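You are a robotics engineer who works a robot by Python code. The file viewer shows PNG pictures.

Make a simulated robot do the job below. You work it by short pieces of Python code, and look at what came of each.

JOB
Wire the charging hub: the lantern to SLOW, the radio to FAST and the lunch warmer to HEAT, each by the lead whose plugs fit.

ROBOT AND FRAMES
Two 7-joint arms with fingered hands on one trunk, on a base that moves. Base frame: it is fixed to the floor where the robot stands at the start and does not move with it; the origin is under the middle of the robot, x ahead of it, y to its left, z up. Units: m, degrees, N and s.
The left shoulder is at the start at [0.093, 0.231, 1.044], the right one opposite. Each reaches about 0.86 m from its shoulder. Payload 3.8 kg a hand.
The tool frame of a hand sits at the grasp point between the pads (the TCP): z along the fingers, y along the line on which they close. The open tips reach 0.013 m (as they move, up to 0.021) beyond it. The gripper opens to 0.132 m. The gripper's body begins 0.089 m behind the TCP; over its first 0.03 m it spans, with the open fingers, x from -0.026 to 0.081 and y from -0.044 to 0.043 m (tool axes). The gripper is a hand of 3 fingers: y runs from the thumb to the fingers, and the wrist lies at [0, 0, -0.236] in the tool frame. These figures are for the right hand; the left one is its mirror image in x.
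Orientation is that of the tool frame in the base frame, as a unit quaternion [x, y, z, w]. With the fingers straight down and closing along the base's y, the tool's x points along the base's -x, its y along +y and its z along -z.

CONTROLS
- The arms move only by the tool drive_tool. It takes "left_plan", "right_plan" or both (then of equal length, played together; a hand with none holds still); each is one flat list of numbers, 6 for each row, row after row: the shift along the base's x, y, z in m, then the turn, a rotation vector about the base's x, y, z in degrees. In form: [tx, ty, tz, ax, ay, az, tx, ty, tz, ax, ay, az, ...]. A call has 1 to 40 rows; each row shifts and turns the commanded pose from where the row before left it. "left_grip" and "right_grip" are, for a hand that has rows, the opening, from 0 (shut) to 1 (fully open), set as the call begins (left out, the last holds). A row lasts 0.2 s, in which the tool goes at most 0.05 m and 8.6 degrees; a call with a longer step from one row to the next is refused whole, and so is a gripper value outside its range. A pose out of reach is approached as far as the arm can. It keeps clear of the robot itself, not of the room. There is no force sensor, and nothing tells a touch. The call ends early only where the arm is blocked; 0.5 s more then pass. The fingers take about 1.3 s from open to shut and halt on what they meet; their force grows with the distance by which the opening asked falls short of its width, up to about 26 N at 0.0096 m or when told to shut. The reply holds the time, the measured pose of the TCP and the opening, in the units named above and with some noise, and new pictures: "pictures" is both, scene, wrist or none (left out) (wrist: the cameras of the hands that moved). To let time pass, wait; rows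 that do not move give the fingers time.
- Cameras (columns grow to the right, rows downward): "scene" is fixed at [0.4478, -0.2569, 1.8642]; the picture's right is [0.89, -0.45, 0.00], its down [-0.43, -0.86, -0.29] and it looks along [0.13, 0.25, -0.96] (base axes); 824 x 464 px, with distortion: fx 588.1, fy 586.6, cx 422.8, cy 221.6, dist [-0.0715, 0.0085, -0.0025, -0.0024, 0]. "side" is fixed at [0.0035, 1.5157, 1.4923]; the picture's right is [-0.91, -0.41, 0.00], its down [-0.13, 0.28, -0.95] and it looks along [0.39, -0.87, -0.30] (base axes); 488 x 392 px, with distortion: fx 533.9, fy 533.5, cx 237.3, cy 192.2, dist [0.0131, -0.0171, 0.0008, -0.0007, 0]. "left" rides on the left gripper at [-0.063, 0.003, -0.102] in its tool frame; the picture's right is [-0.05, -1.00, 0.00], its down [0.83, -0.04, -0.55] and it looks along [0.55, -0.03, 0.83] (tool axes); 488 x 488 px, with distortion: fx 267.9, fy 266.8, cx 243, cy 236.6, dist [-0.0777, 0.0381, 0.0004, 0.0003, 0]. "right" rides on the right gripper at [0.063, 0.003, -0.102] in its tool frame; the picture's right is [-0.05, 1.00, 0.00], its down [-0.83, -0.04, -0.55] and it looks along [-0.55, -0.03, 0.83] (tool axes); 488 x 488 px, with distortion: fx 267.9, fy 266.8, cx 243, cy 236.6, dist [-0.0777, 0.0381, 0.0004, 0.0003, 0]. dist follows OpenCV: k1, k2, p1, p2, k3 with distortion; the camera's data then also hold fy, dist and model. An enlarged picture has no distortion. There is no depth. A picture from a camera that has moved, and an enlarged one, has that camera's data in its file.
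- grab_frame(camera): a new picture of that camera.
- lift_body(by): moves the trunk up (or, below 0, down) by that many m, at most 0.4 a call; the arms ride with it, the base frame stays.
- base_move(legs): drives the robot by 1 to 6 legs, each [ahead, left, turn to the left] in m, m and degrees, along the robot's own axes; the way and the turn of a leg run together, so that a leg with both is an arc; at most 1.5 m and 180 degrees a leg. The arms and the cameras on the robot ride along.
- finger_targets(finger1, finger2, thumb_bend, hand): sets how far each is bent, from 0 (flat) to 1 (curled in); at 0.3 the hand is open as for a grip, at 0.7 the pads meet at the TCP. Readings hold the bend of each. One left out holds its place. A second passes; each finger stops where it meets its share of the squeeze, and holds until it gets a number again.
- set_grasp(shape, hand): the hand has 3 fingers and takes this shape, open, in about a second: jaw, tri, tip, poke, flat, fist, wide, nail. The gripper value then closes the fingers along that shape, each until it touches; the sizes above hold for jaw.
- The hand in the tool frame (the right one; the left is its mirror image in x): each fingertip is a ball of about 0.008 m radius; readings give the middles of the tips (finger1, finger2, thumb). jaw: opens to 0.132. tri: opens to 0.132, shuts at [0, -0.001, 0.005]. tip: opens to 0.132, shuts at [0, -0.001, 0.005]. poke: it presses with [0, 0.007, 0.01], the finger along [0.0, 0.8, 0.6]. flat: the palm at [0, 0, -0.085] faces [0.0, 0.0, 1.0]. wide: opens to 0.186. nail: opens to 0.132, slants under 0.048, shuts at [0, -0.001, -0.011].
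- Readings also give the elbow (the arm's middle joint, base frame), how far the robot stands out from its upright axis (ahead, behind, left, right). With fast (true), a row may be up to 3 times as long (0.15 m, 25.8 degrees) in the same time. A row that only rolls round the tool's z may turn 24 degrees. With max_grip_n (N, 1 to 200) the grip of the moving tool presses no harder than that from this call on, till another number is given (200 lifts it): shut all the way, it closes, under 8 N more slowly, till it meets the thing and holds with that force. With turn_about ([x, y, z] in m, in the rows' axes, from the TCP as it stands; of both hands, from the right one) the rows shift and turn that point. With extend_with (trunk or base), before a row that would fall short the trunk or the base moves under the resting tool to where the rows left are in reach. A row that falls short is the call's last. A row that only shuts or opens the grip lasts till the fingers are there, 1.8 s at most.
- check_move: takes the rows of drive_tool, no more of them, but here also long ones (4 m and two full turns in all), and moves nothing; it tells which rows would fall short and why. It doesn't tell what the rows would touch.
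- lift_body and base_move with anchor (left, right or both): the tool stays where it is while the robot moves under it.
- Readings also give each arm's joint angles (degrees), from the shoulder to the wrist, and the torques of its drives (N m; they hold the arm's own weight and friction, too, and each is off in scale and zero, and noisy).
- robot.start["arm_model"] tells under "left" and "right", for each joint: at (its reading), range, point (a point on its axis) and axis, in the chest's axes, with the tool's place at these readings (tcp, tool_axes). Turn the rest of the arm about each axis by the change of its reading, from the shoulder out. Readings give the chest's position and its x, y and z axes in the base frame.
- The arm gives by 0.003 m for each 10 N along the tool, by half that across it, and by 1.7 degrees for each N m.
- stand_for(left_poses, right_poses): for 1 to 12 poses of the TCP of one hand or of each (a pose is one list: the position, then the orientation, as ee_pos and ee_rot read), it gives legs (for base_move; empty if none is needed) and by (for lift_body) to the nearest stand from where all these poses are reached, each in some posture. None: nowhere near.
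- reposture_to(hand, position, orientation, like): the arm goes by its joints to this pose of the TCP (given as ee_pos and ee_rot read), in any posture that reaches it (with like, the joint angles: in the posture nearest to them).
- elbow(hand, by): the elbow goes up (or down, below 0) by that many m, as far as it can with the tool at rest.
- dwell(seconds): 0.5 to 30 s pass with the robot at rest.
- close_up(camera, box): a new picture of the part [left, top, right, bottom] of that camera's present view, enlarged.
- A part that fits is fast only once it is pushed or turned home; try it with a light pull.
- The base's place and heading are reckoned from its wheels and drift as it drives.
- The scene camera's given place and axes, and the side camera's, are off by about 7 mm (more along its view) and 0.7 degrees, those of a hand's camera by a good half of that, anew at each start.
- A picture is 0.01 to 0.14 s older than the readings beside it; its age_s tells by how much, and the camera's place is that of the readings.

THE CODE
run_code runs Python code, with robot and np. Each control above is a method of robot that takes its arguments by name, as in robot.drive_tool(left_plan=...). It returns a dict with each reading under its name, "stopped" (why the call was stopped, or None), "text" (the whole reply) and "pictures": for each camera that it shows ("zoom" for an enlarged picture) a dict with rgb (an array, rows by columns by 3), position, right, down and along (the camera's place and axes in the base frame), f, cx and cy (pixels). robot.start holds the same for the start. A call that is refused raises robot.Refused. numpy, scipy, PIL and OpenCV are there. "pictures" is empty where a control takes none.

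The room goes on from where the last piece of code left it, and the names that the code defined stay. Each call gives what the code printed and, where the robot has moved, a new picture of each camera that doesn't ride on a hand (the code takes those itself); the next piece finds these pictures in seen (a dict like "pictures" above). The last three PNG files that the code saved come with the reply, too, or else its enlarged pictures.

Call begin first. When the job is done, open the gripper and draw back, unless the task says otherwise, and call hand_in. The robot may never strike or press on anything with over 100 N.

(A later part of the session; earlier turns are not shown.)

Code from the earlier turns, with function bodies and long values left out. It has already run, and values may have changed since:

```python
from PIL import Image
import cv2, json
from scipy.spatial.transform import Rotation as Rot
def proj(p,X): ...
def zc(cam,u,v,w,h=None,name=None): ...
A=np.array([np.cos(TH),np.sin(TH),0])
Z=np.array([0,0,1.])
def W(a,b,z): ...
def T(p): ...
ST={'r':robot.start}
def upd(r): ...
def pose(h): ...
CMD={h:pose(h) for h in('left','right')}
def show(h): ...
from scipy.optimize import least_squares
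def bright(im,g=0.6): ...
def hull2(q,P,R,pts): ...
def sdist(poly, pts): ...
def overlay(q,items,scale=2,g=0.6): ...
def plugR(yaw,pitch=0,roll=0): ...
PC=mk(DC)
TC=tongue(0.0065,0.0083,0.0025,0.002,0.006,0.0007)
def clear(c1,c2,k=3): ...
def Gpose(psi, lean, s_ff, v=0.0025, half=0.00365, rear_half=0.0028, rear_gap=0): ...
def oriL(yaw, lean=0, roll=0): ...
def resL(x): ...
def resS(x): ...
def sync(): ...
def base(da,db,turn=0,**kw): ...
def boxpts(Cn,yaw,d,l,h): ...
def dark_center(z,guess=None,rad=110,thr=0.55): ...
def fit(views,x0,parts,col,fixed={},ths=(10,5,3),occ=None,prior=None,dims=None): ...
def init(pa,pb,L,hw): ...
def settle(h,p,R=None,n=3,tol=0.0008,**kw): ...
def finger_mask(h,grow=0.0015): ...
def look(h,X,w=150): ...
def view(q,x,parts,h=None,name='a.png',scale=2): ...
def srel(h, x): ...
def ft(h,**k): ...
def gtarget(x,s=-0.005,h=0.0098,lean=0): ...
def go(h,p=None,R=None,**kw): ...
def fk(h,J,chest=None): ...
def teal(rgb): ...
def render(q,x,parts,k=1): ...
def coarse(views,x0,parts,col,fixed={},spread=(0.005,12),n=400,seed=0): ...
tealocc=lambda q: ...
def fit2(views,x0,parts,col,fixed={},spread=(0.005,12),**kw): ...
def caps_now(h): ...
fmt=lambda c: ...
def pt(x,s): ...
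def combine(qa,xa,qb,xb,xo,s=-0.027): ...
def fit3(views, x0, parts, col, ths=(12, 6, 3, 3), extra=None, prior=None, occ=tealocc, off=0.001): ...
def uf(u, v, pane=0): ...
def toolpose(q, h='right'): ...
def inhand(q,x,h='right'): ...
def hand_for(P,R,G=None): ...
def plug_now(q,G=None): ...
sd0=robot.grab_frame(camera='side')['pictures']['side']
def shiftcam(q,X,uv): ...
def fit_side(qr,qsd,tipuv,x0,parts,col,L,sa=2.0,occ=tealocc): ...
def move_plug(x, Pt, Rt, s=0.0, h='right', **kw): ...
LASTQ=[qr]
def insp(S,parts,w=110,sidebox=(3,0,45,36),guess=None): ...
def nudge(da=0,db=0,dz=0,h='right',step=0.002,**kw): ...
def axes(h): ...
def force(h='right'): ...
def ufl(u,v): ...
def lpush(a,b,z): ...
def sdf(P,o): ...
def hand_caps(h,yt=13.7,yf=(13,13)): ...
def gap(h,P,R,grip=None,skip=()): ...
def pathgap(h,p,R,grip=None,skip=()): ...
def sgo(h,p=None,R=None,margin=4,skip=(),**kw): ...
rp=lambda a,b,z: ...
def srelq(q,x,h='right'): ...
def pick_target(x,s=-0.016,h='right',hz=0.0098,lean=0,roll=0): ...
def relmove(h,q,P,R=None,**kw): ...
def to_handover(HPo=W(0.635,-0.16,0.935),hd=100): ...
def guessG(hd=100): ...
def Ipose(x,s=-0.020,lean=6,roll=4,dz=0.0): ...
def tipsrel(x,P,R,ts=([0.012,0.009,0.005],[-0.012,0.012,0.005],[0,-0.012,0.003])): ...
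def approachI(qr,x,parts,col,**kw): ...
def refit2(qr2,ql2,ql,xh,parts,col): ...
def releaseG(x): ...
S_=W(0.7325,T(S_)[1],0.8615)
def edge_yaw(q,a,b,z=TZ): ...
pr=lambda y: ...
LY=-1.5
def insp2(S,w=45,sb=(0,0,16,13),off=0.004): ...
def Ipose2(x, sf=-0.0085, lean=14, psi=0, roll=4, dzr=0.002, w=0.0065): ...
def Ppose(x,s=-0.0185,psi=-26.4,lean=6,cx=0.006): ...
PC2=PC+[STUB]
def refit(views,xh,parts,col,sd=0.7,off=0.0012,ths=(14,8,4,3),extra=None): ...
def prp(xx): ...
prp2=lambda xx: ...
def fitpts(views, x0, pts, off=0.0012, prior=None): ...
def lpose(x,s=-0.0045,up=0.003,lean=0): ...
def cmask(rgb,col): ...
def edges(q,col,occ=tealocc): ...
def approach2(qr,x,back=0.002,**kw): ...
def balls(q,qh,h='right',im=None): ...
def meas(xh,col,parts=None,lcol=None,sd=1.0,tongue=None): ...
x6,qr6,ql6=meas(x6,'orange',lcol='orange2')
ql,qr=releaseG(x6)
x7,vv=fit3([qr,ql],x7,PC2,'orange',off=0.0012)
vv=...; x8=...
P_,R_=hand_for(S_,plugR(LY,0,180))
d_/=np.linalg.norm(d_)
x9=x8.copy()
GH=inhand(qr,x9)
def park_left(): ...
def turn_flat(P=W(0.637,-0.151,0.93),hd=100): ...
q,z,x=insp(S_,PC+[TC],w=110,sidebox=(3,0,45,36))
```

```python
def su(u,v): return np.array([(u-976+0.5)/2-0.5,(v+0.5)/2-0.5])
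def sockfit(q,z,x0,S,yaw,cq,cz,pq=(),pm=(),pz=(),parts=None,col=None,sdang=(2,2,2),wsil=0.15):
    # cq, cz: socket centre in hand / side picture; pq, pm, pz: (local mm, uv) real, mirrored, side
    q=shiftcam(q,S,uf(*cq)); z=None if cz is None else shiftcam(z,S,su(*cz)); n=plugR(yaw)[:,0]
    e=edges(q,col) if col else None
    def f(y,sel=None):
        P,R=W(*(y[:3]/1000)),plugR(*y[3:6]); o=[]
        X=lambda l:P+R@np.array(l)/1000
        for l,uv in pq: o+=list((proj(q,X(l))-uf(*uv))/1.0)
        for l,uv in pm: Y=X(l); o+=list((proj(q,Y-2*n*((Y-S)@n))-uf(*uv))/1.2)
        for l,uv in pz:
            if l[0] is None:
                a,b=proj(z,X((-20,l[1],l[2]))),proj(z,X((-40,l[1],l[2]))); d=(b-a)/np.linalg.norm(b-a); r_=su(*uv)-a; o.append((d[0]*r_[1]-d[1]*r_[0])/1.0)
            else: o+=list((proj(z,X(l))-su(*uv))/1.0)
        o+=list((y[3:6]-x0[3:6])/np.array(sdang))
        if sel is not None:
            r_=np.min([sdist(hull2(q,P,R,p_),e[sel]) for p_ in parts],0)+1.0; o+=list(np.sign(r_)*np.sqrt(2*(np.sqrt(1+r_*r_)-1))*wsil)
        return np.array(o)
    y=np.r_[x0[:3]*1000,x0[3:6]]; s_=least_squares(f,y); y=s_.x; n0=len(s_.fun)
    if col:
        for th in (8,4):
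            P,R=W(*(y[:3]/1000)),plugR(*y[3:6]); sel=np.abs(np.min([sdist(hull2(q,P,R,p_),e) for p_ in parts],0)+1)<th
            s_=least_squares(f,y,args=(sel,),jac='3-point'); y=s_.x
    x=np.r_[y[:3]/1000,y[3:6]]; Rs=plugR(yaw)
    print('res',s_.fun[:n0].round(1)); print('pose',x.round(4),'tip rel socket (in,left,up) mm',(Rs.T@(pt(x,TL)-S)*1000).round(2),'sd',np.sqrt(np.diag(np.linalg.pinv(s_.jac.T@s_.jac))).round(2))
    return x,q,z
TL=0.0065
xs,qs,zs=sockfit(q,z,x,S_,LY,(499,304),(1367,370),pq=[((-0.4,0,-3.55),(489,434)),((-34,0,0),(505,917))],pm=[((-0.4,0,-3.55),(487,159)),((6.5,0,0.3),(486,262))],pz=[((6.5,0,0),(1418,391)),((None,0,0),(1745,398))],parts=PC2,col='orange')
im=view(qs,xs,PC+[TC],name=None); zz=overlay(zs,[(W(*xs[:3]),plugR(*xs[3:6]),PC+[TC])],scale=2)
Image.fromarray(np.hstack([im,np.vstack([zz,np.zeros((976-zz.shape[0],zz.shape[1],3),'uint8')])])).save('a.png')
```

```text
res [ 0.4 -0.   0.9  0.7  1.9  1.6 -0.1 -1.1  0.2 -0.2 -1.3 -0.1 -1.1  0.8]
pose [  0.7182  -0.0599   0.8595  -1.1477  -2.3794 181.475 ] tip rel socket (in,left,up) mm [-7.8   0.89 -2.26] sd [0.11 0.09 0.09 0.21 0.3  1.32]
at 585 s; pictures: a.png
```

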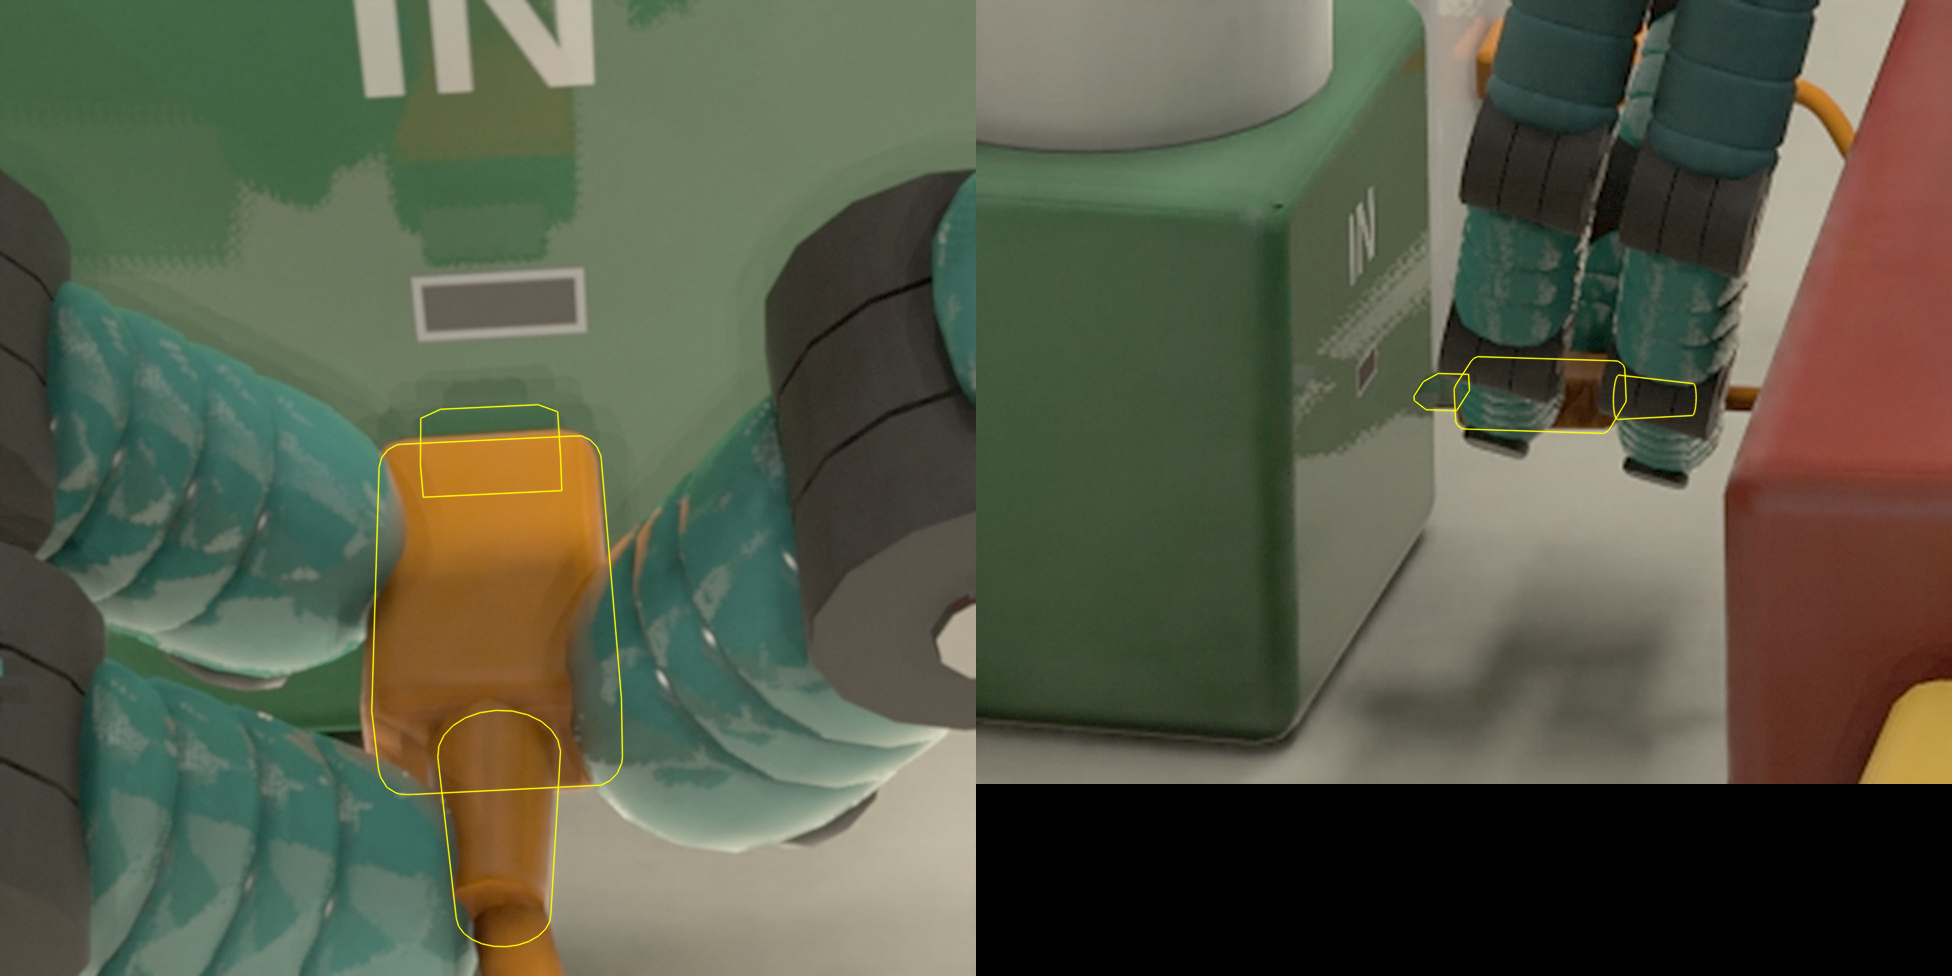

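```python
def corr(xs,S,yaw,gap_,dl=0,du=0,rot=1.0,**kw):
    Rs=plugR(yaw,0,180); Q=Rs@plugR(*xs[3:6]).T; Q=Rot.from_rotvec(Rot.from_matrix(Q).as_rotvec()*rot).as_matrix()
    tip=pt(xs,TL); tgt=S+plugR(yaw)@np.array([-gap_,dl,du])/1000
    p0,R0=CMD['right']; lev=-(R0@(GH[0]+GH[1][:,0]*TL))
    return go('right',p0+(tgt-tip)+(Q@lev-lev),Q@R0,step=0.002,dstep=2,quiet=True,**kw)
corr(xs,S_,LY,4.0); print(gap('right',*pose('right'))[:4])
def insp3(S,w=100,sb=(5,0,40,32)):
    upd(robot.dwell(seconds=0.5)); q=look('right',S-A*0.012-Z*0.004,w); LASTQ[0]=q
    u,v=proj(sd0,S); z=zc('side',u+sb[0],v+sb[1],sb[2],sb[3])
    im=view(q,None,None,name=None); zz=cv2.resize(bright(z['rgb']),None,fx=2,fy=2,interpolation=cv2.INTER_CUBIC)[:784]
    Image.fromarray(np.hstack([im,np.vstack([zz,np.zeros((976-zz.shape[0],zz.shape[1],3),'uint8')])])).save('a.png'); print(force()); return q,z
q,z=insp3(S_)
```

```text
[(9.4, 'radio', 'cam'), (11.8, 'lant', 'f20'), (15.7, 'lcap', 'back'), (19.0, 'lglass', 'back')]
Traceback (most recent call last):
  File "code150", line 12, in <module>
    q,z=insp3(S_)
        ~~~~~^^^^
  File "code150", line 8, in insp3
    upd(robot.dwell(seconds=0.5)); q=look('right',S-A*0.012-Z*0.004,w); LASTQ[0]=q
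                                     ~~~~^^^^^^^^^^^^^^^^^^^^^^^^^^^^^
  File "code40", line 21, in look
    p=C(grab(h),h); u,v=proj(p,X); u=np.clip(u,w/2,487-w/2); v=np.clip(v,w/2,487-w/2); return C(zc(h,u,v,w),h)
  File "code13", line 2, in C
    def C(p,h='right'): return corr(p,CC[h])
                               ~~~~^^^^^^^^^
TypeError: corr() missing 2 required positional arguments: 'yaw' and 'gap_'
at 586 s; pictures: scene, side
```

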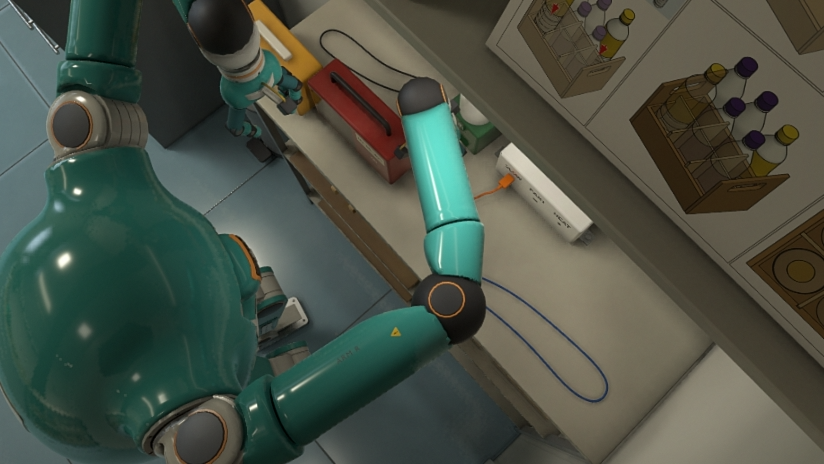

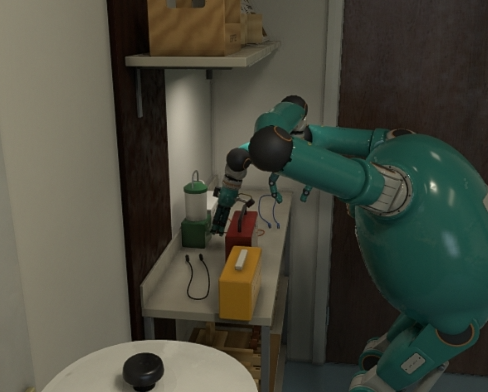

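```python
import linecache,re
aim=corr
def corr(p,x):
    q=dict(p); C=np.stack([p['right'],p['down'],p['along']],1)
    U,_,Vt=np.linalg.svd(C); C=U@Vt
    C2=C@Rot.from_rotvec(x[:3]).as_matrix()
    q['position']=np.array(p['position'])+C@x[3:6]; q['right'],q['down'],q['along']=C2.T
    return q
# check that no other helper name was reused in this session
defs={}
for k,v in linecache.cache.items():
    if str(k).startswith('code'):
        for n in re.findall(r'^def (\w+)',''.join(v[2]),re.M): defs.setdefault(n,[]).append(k)
print({n:v for n,v in defs.items() if len(v)>1}); print([n for n in defs if not callable(globals().get(n))])
q,z=insp3(S_)
```

```text
{'go': ['code6', 'code48'], 'corr': ['code12', 'code150', 'code152'], 'cmask': ['code15', 'code127'], 'hand_caps': ['code25', 'code74'], 'refit': ['code52', 'code118'], 'Ipose': ['code52', 'code83'], 'edges': ['code58', 'code127'], 'inhand': ['code58', 'code58'], 'pick_target': ['code76', 'code77'], 'srelq': ['code76', 'code77'], 'meas': ['code141', 'code144']}
[]
[ 1.5 -0.6]
at 586 s; pictures: scene, side, a.png
```

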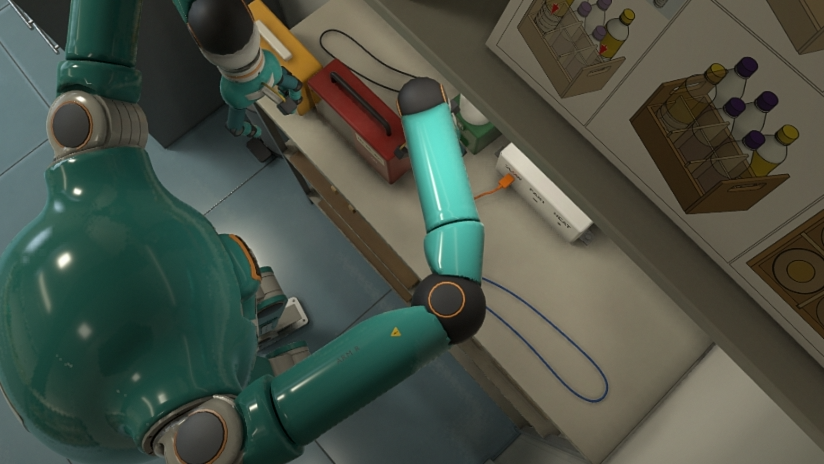

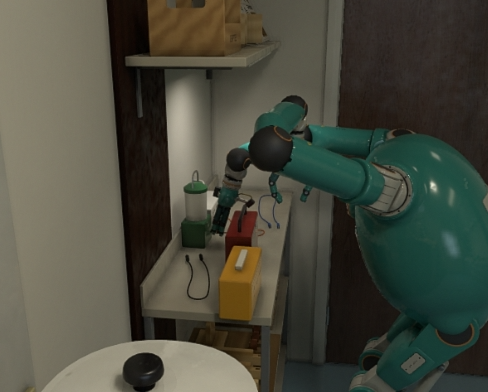

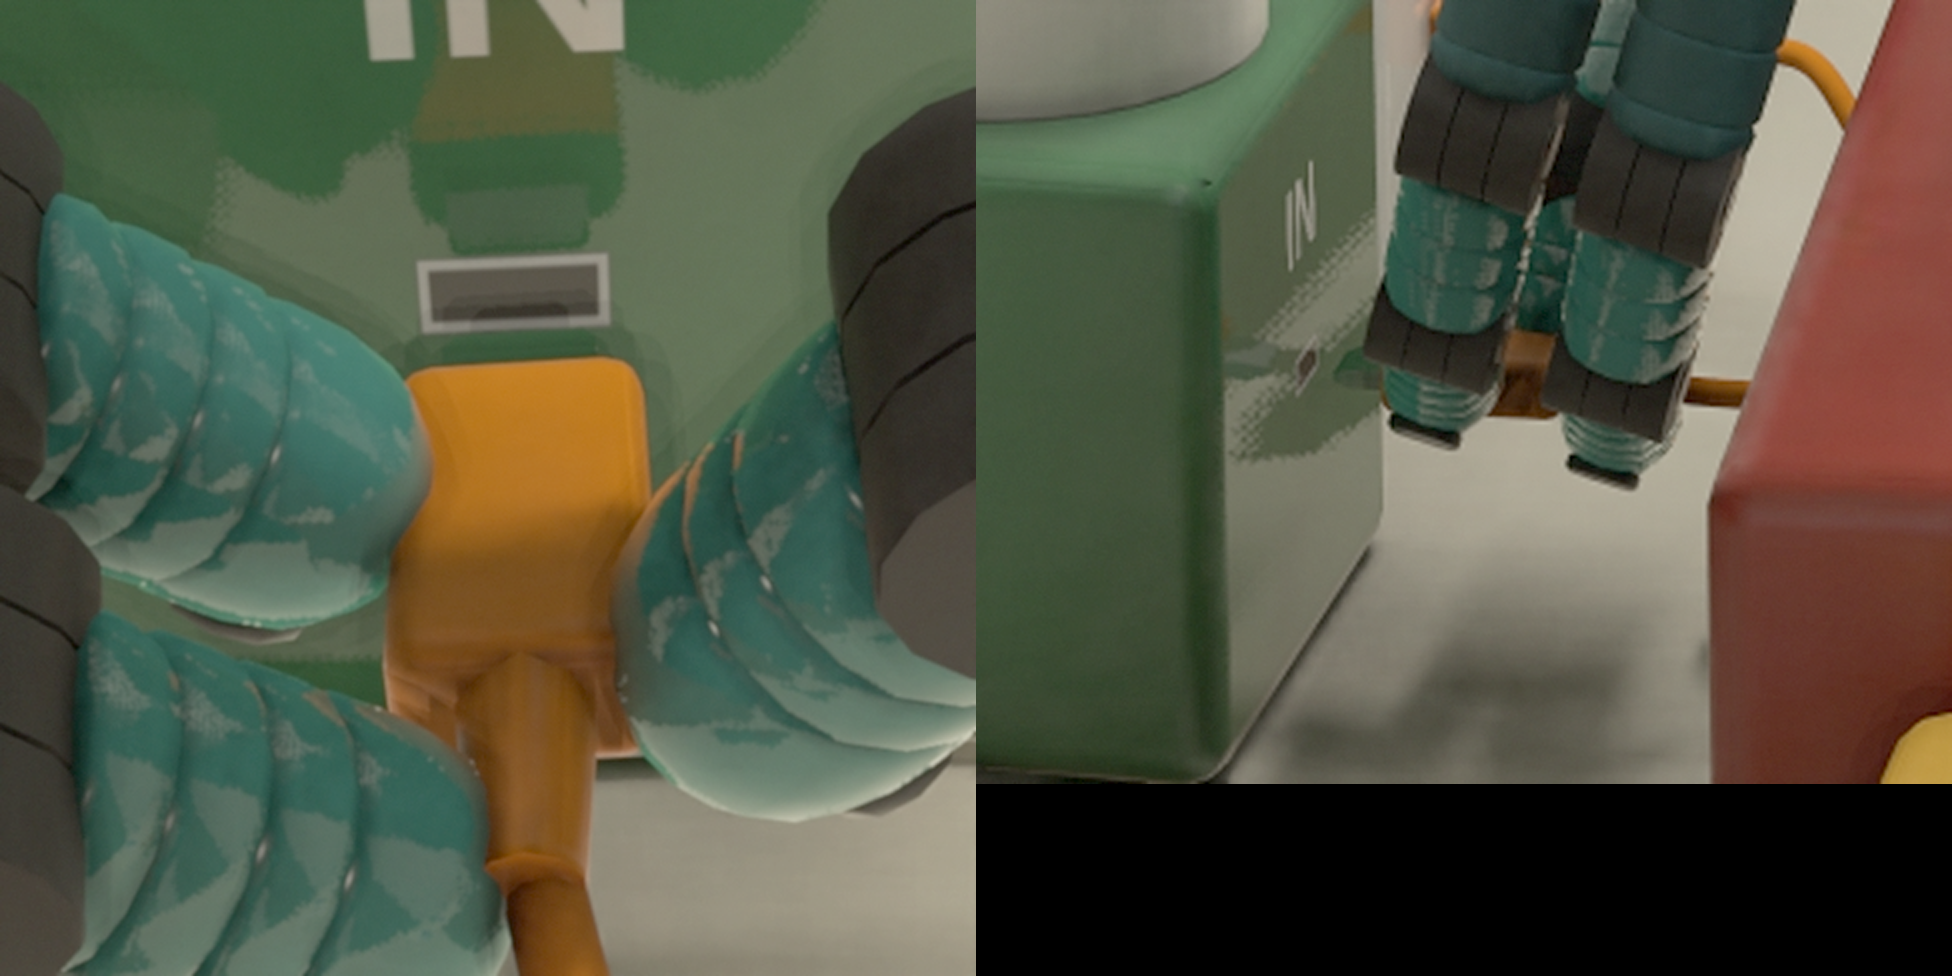

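```python
nudge(da=3.0,step=0.001); q,z=insp3(S_,w=70,sb=(4,0,30,24))
```

```text
[ 1.4 -0.7]
at 588 s; pictures: scene, side, a.png
```

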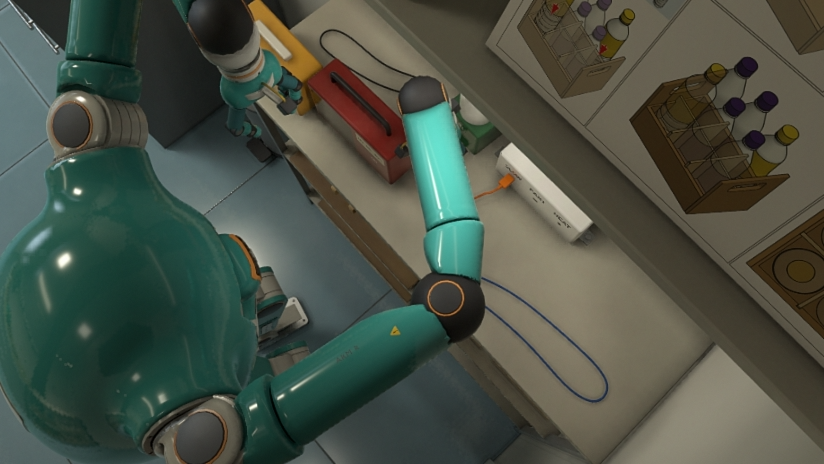

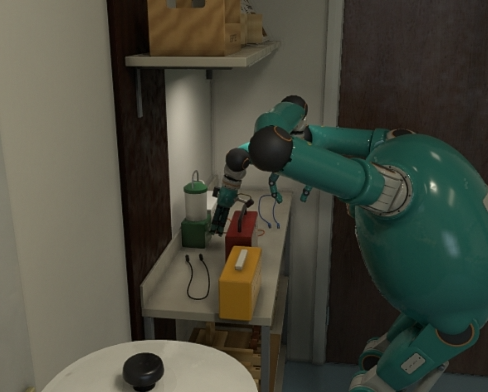

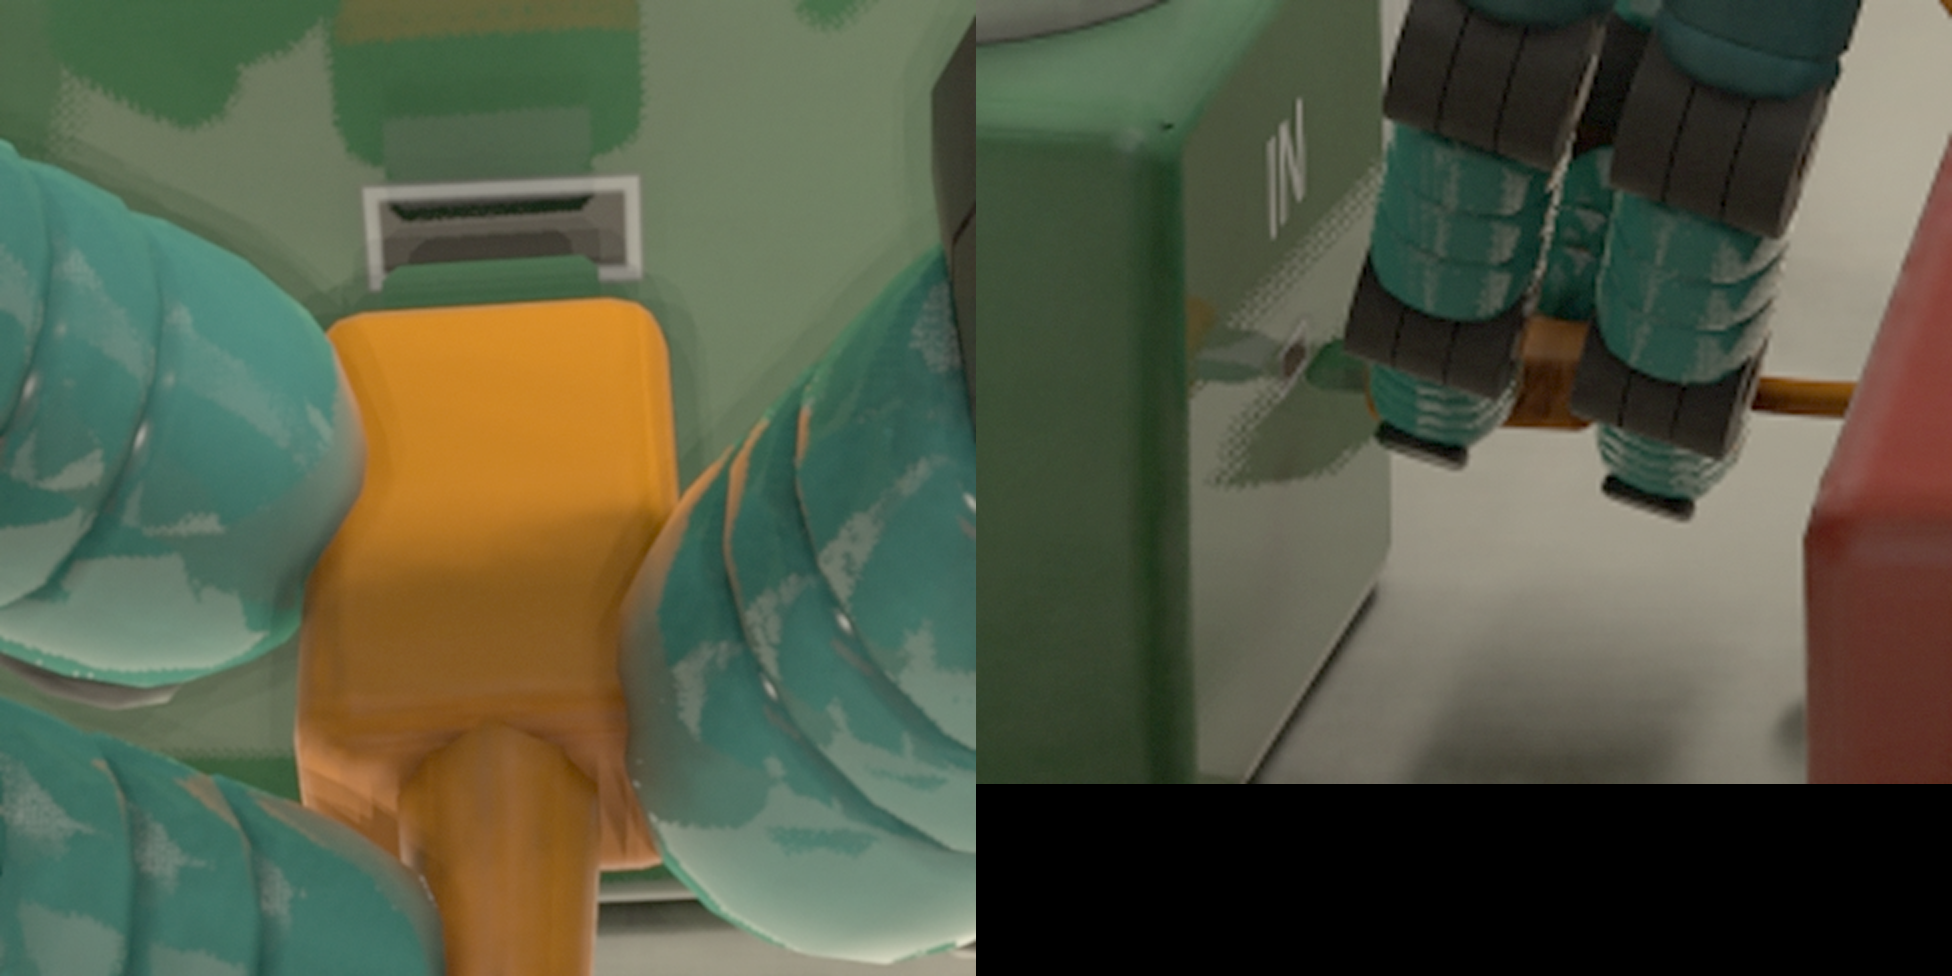

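```python
nudge(da=1.0,db=-0.35,dz=0.25,step=0.001); nudge(da=2.5,step=0.001); q,z=insp3(S_,w=70,sb=(4,0,30,24))
```

```text
[ 4.4 -0.4]
at 590 s; pictures: scene, side, a.png
```

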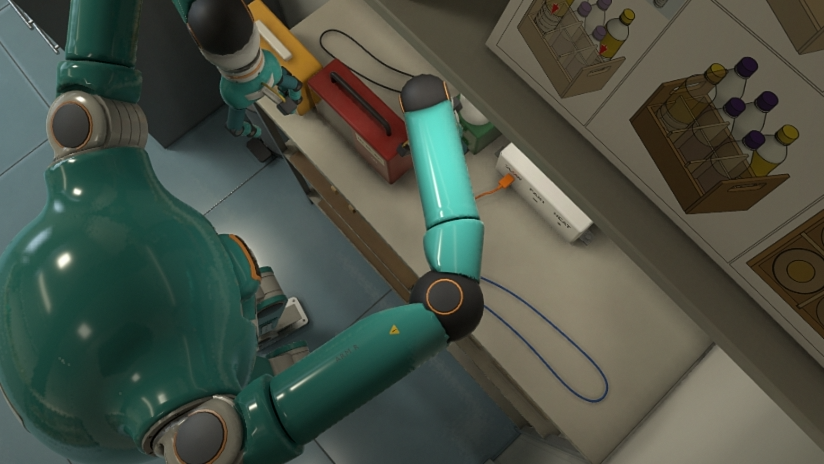

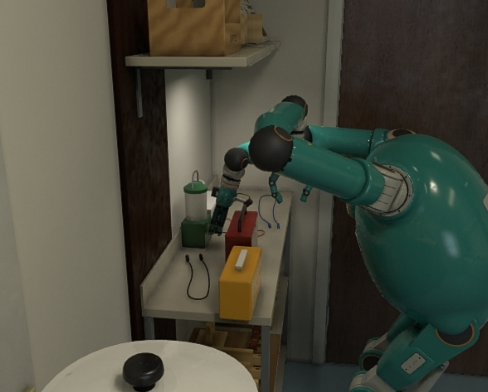

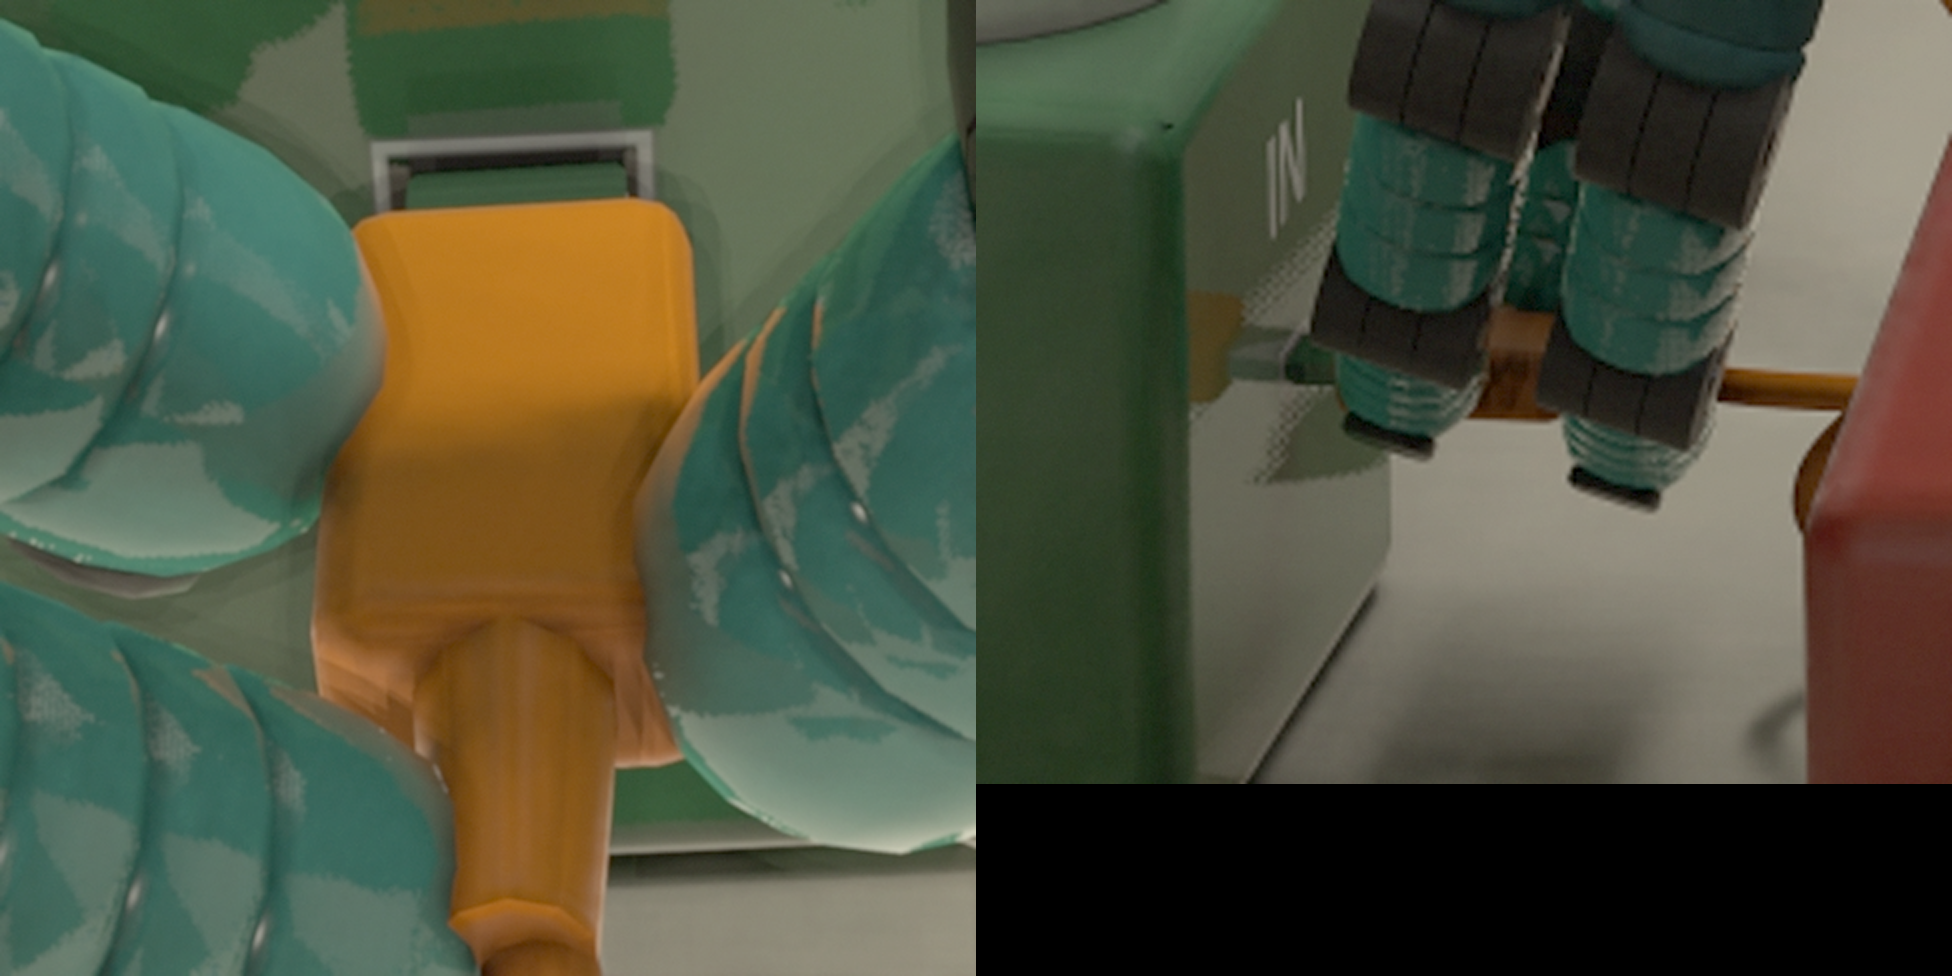

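```python
nudge(da=2.5,dz=-0.2,step=0.001); q,z=insp3(S_,w=70,sb=(4,0,30,24)); print(ST['r']['right_fingertips'])
```

```text
[ 5.7 -0. ]
[[0.012, 0.0093, 0.0051], [-0.0123, 0.0132, 0.0061], [-0.0001, -0.0118, 0.0042]]
at 591 s; pictures: scene, side, a.png
```

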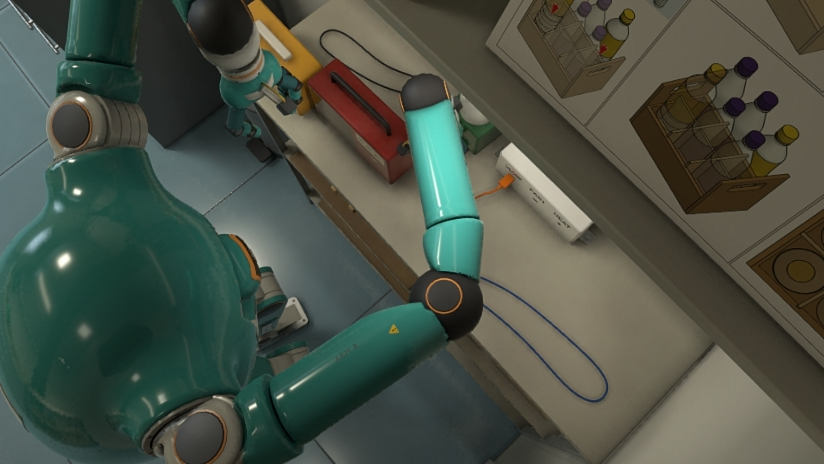

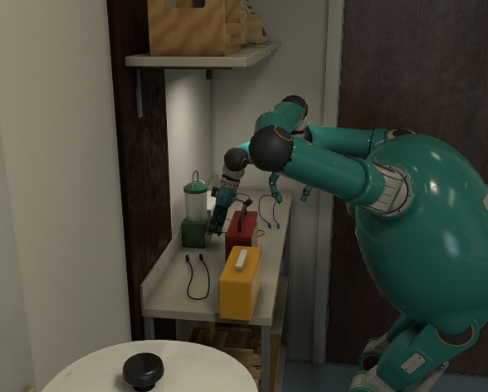

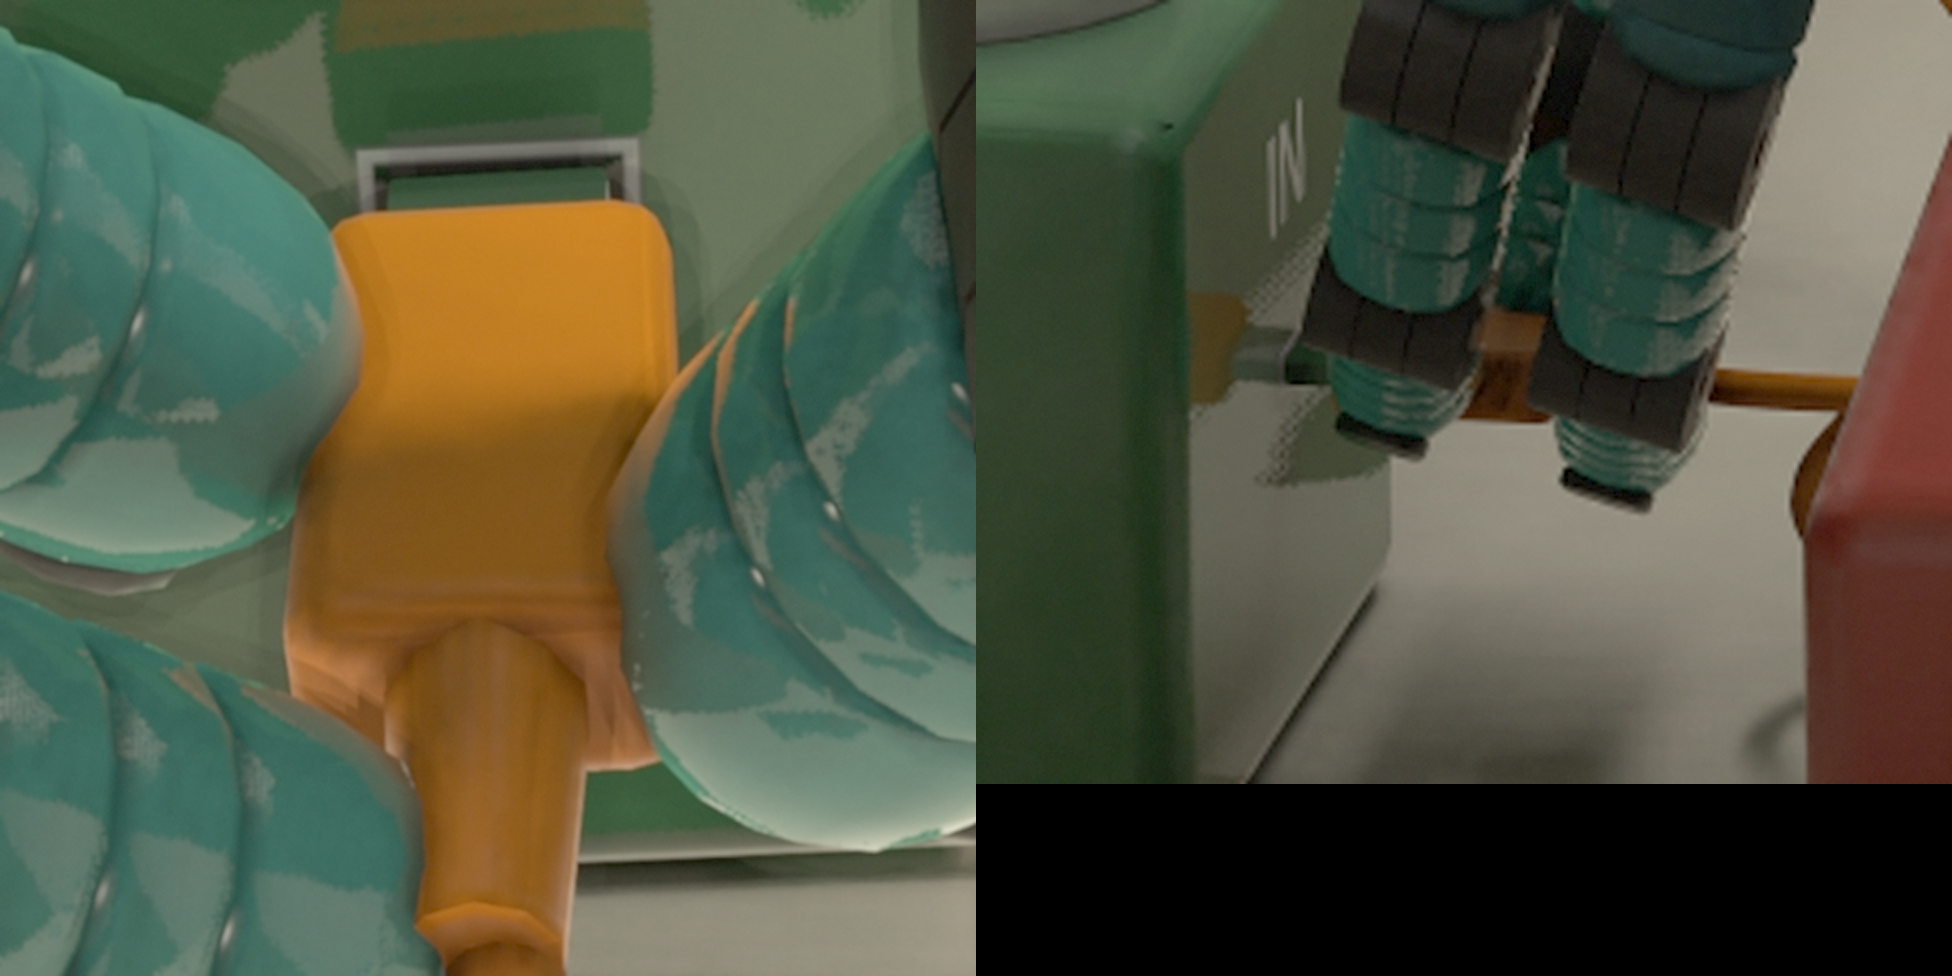

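```python
nudge(da=3,dz=-0.1,step=0.001); q,z=insp3(S_,w=70,sb=(4,0,30,24)); print(ST['r']['right_fingertips'])
```

```text
[ 8.7 -0.1]
[[0.012, 0.0093, 0.0051], [-0.0116, 0.0119, 0.0067], [-0.0001, -0.0118, 0.0042]]
at 594 s; pictures: scene, side, a.png
```

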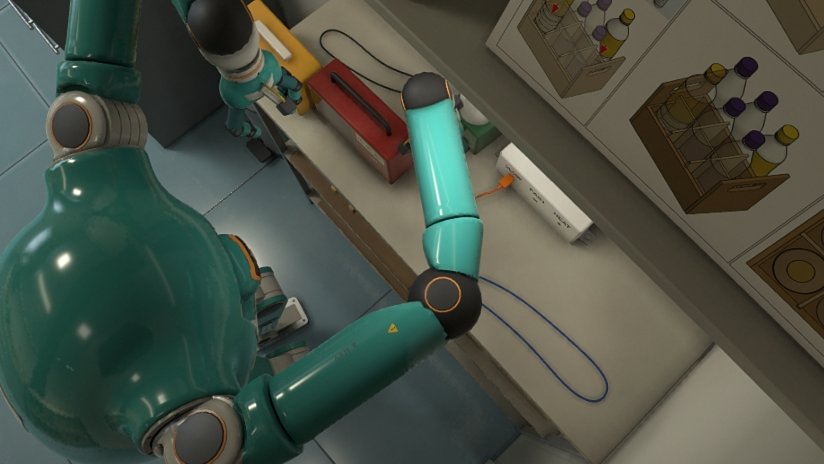

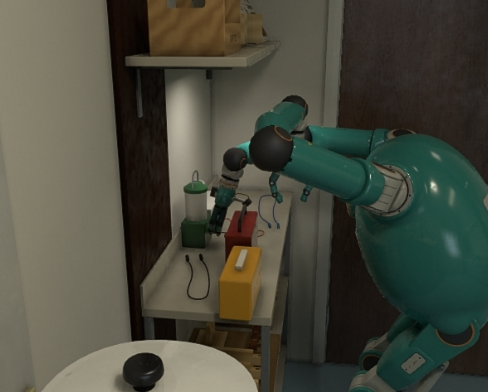

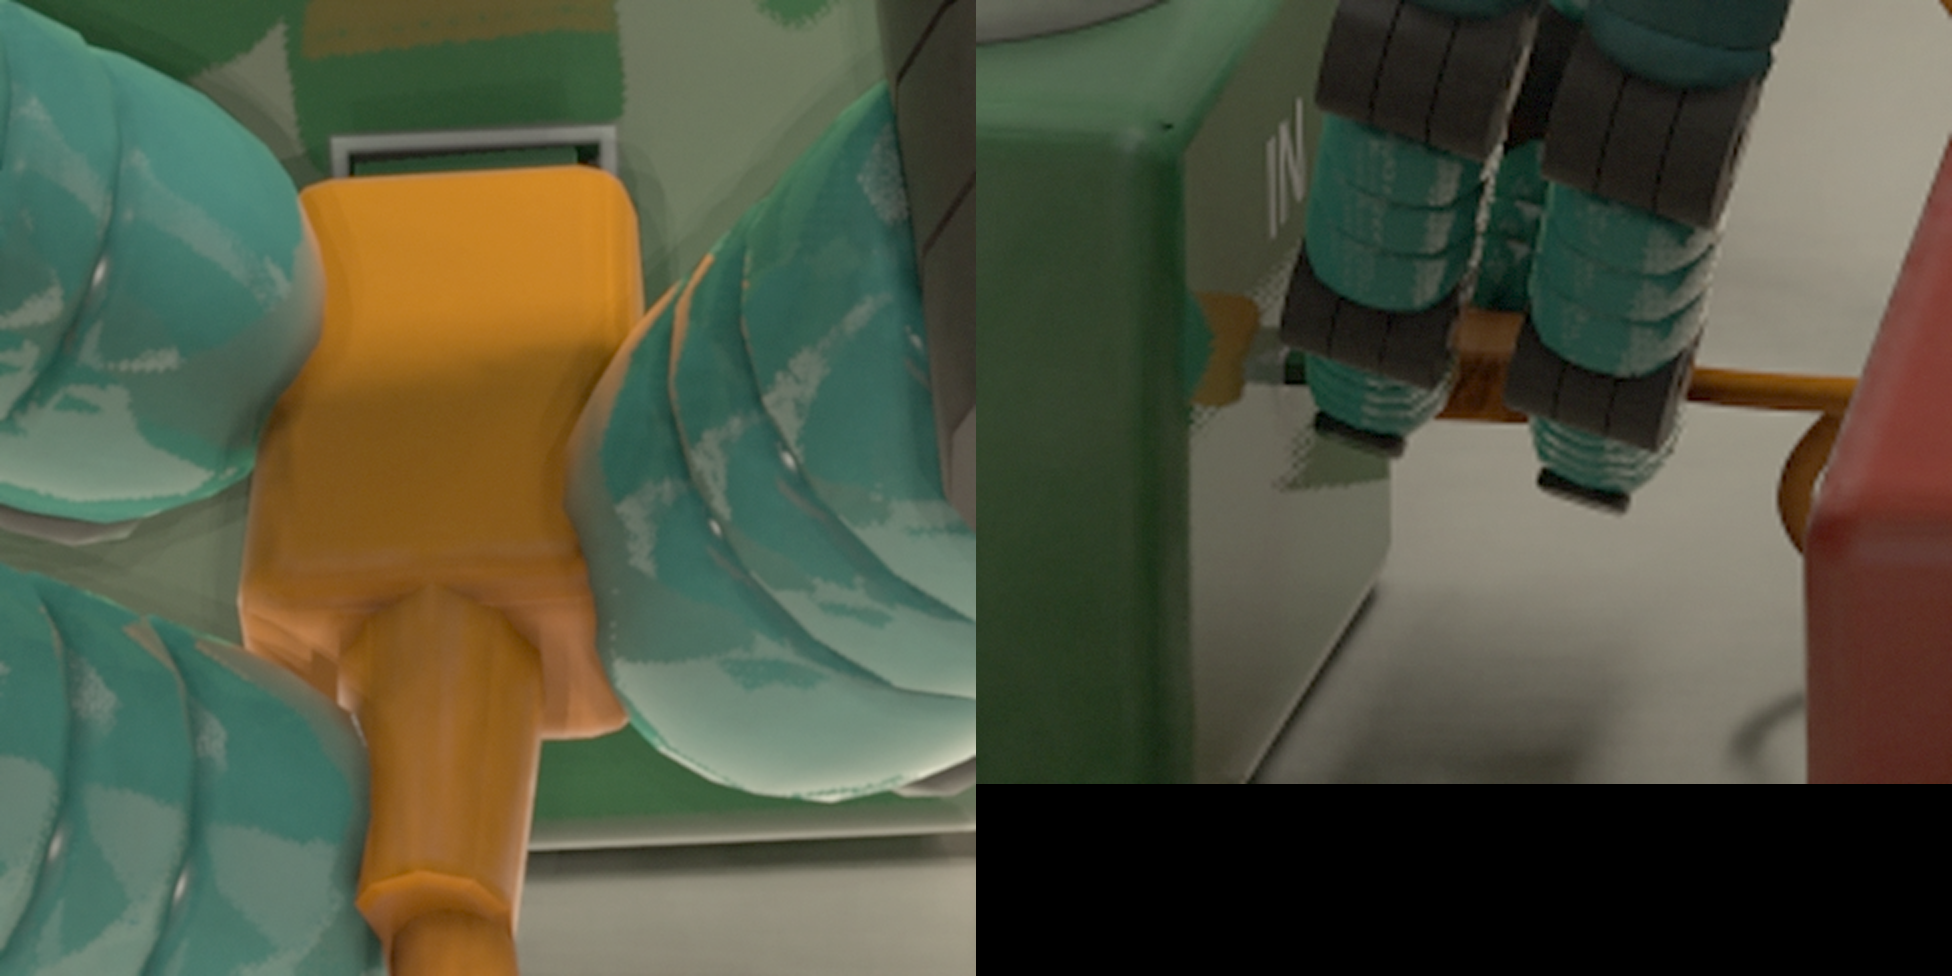

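```python
nudge(da=3,db=-0.4,dz=-0.1,step=0.0015); q,z=insp3(S_,w=70,sb=(4,0,30,24)); print(ST['r']['right_fingertips'])
```

```text
[12.5 -0.4]
[[0.012, 0.0093, 0.0051], [-0.0116, 0.0119, 0.0067], [-0.0001, -0.0118, 0.0042]]
at 600 s; pictures: scene, side, a.png
```

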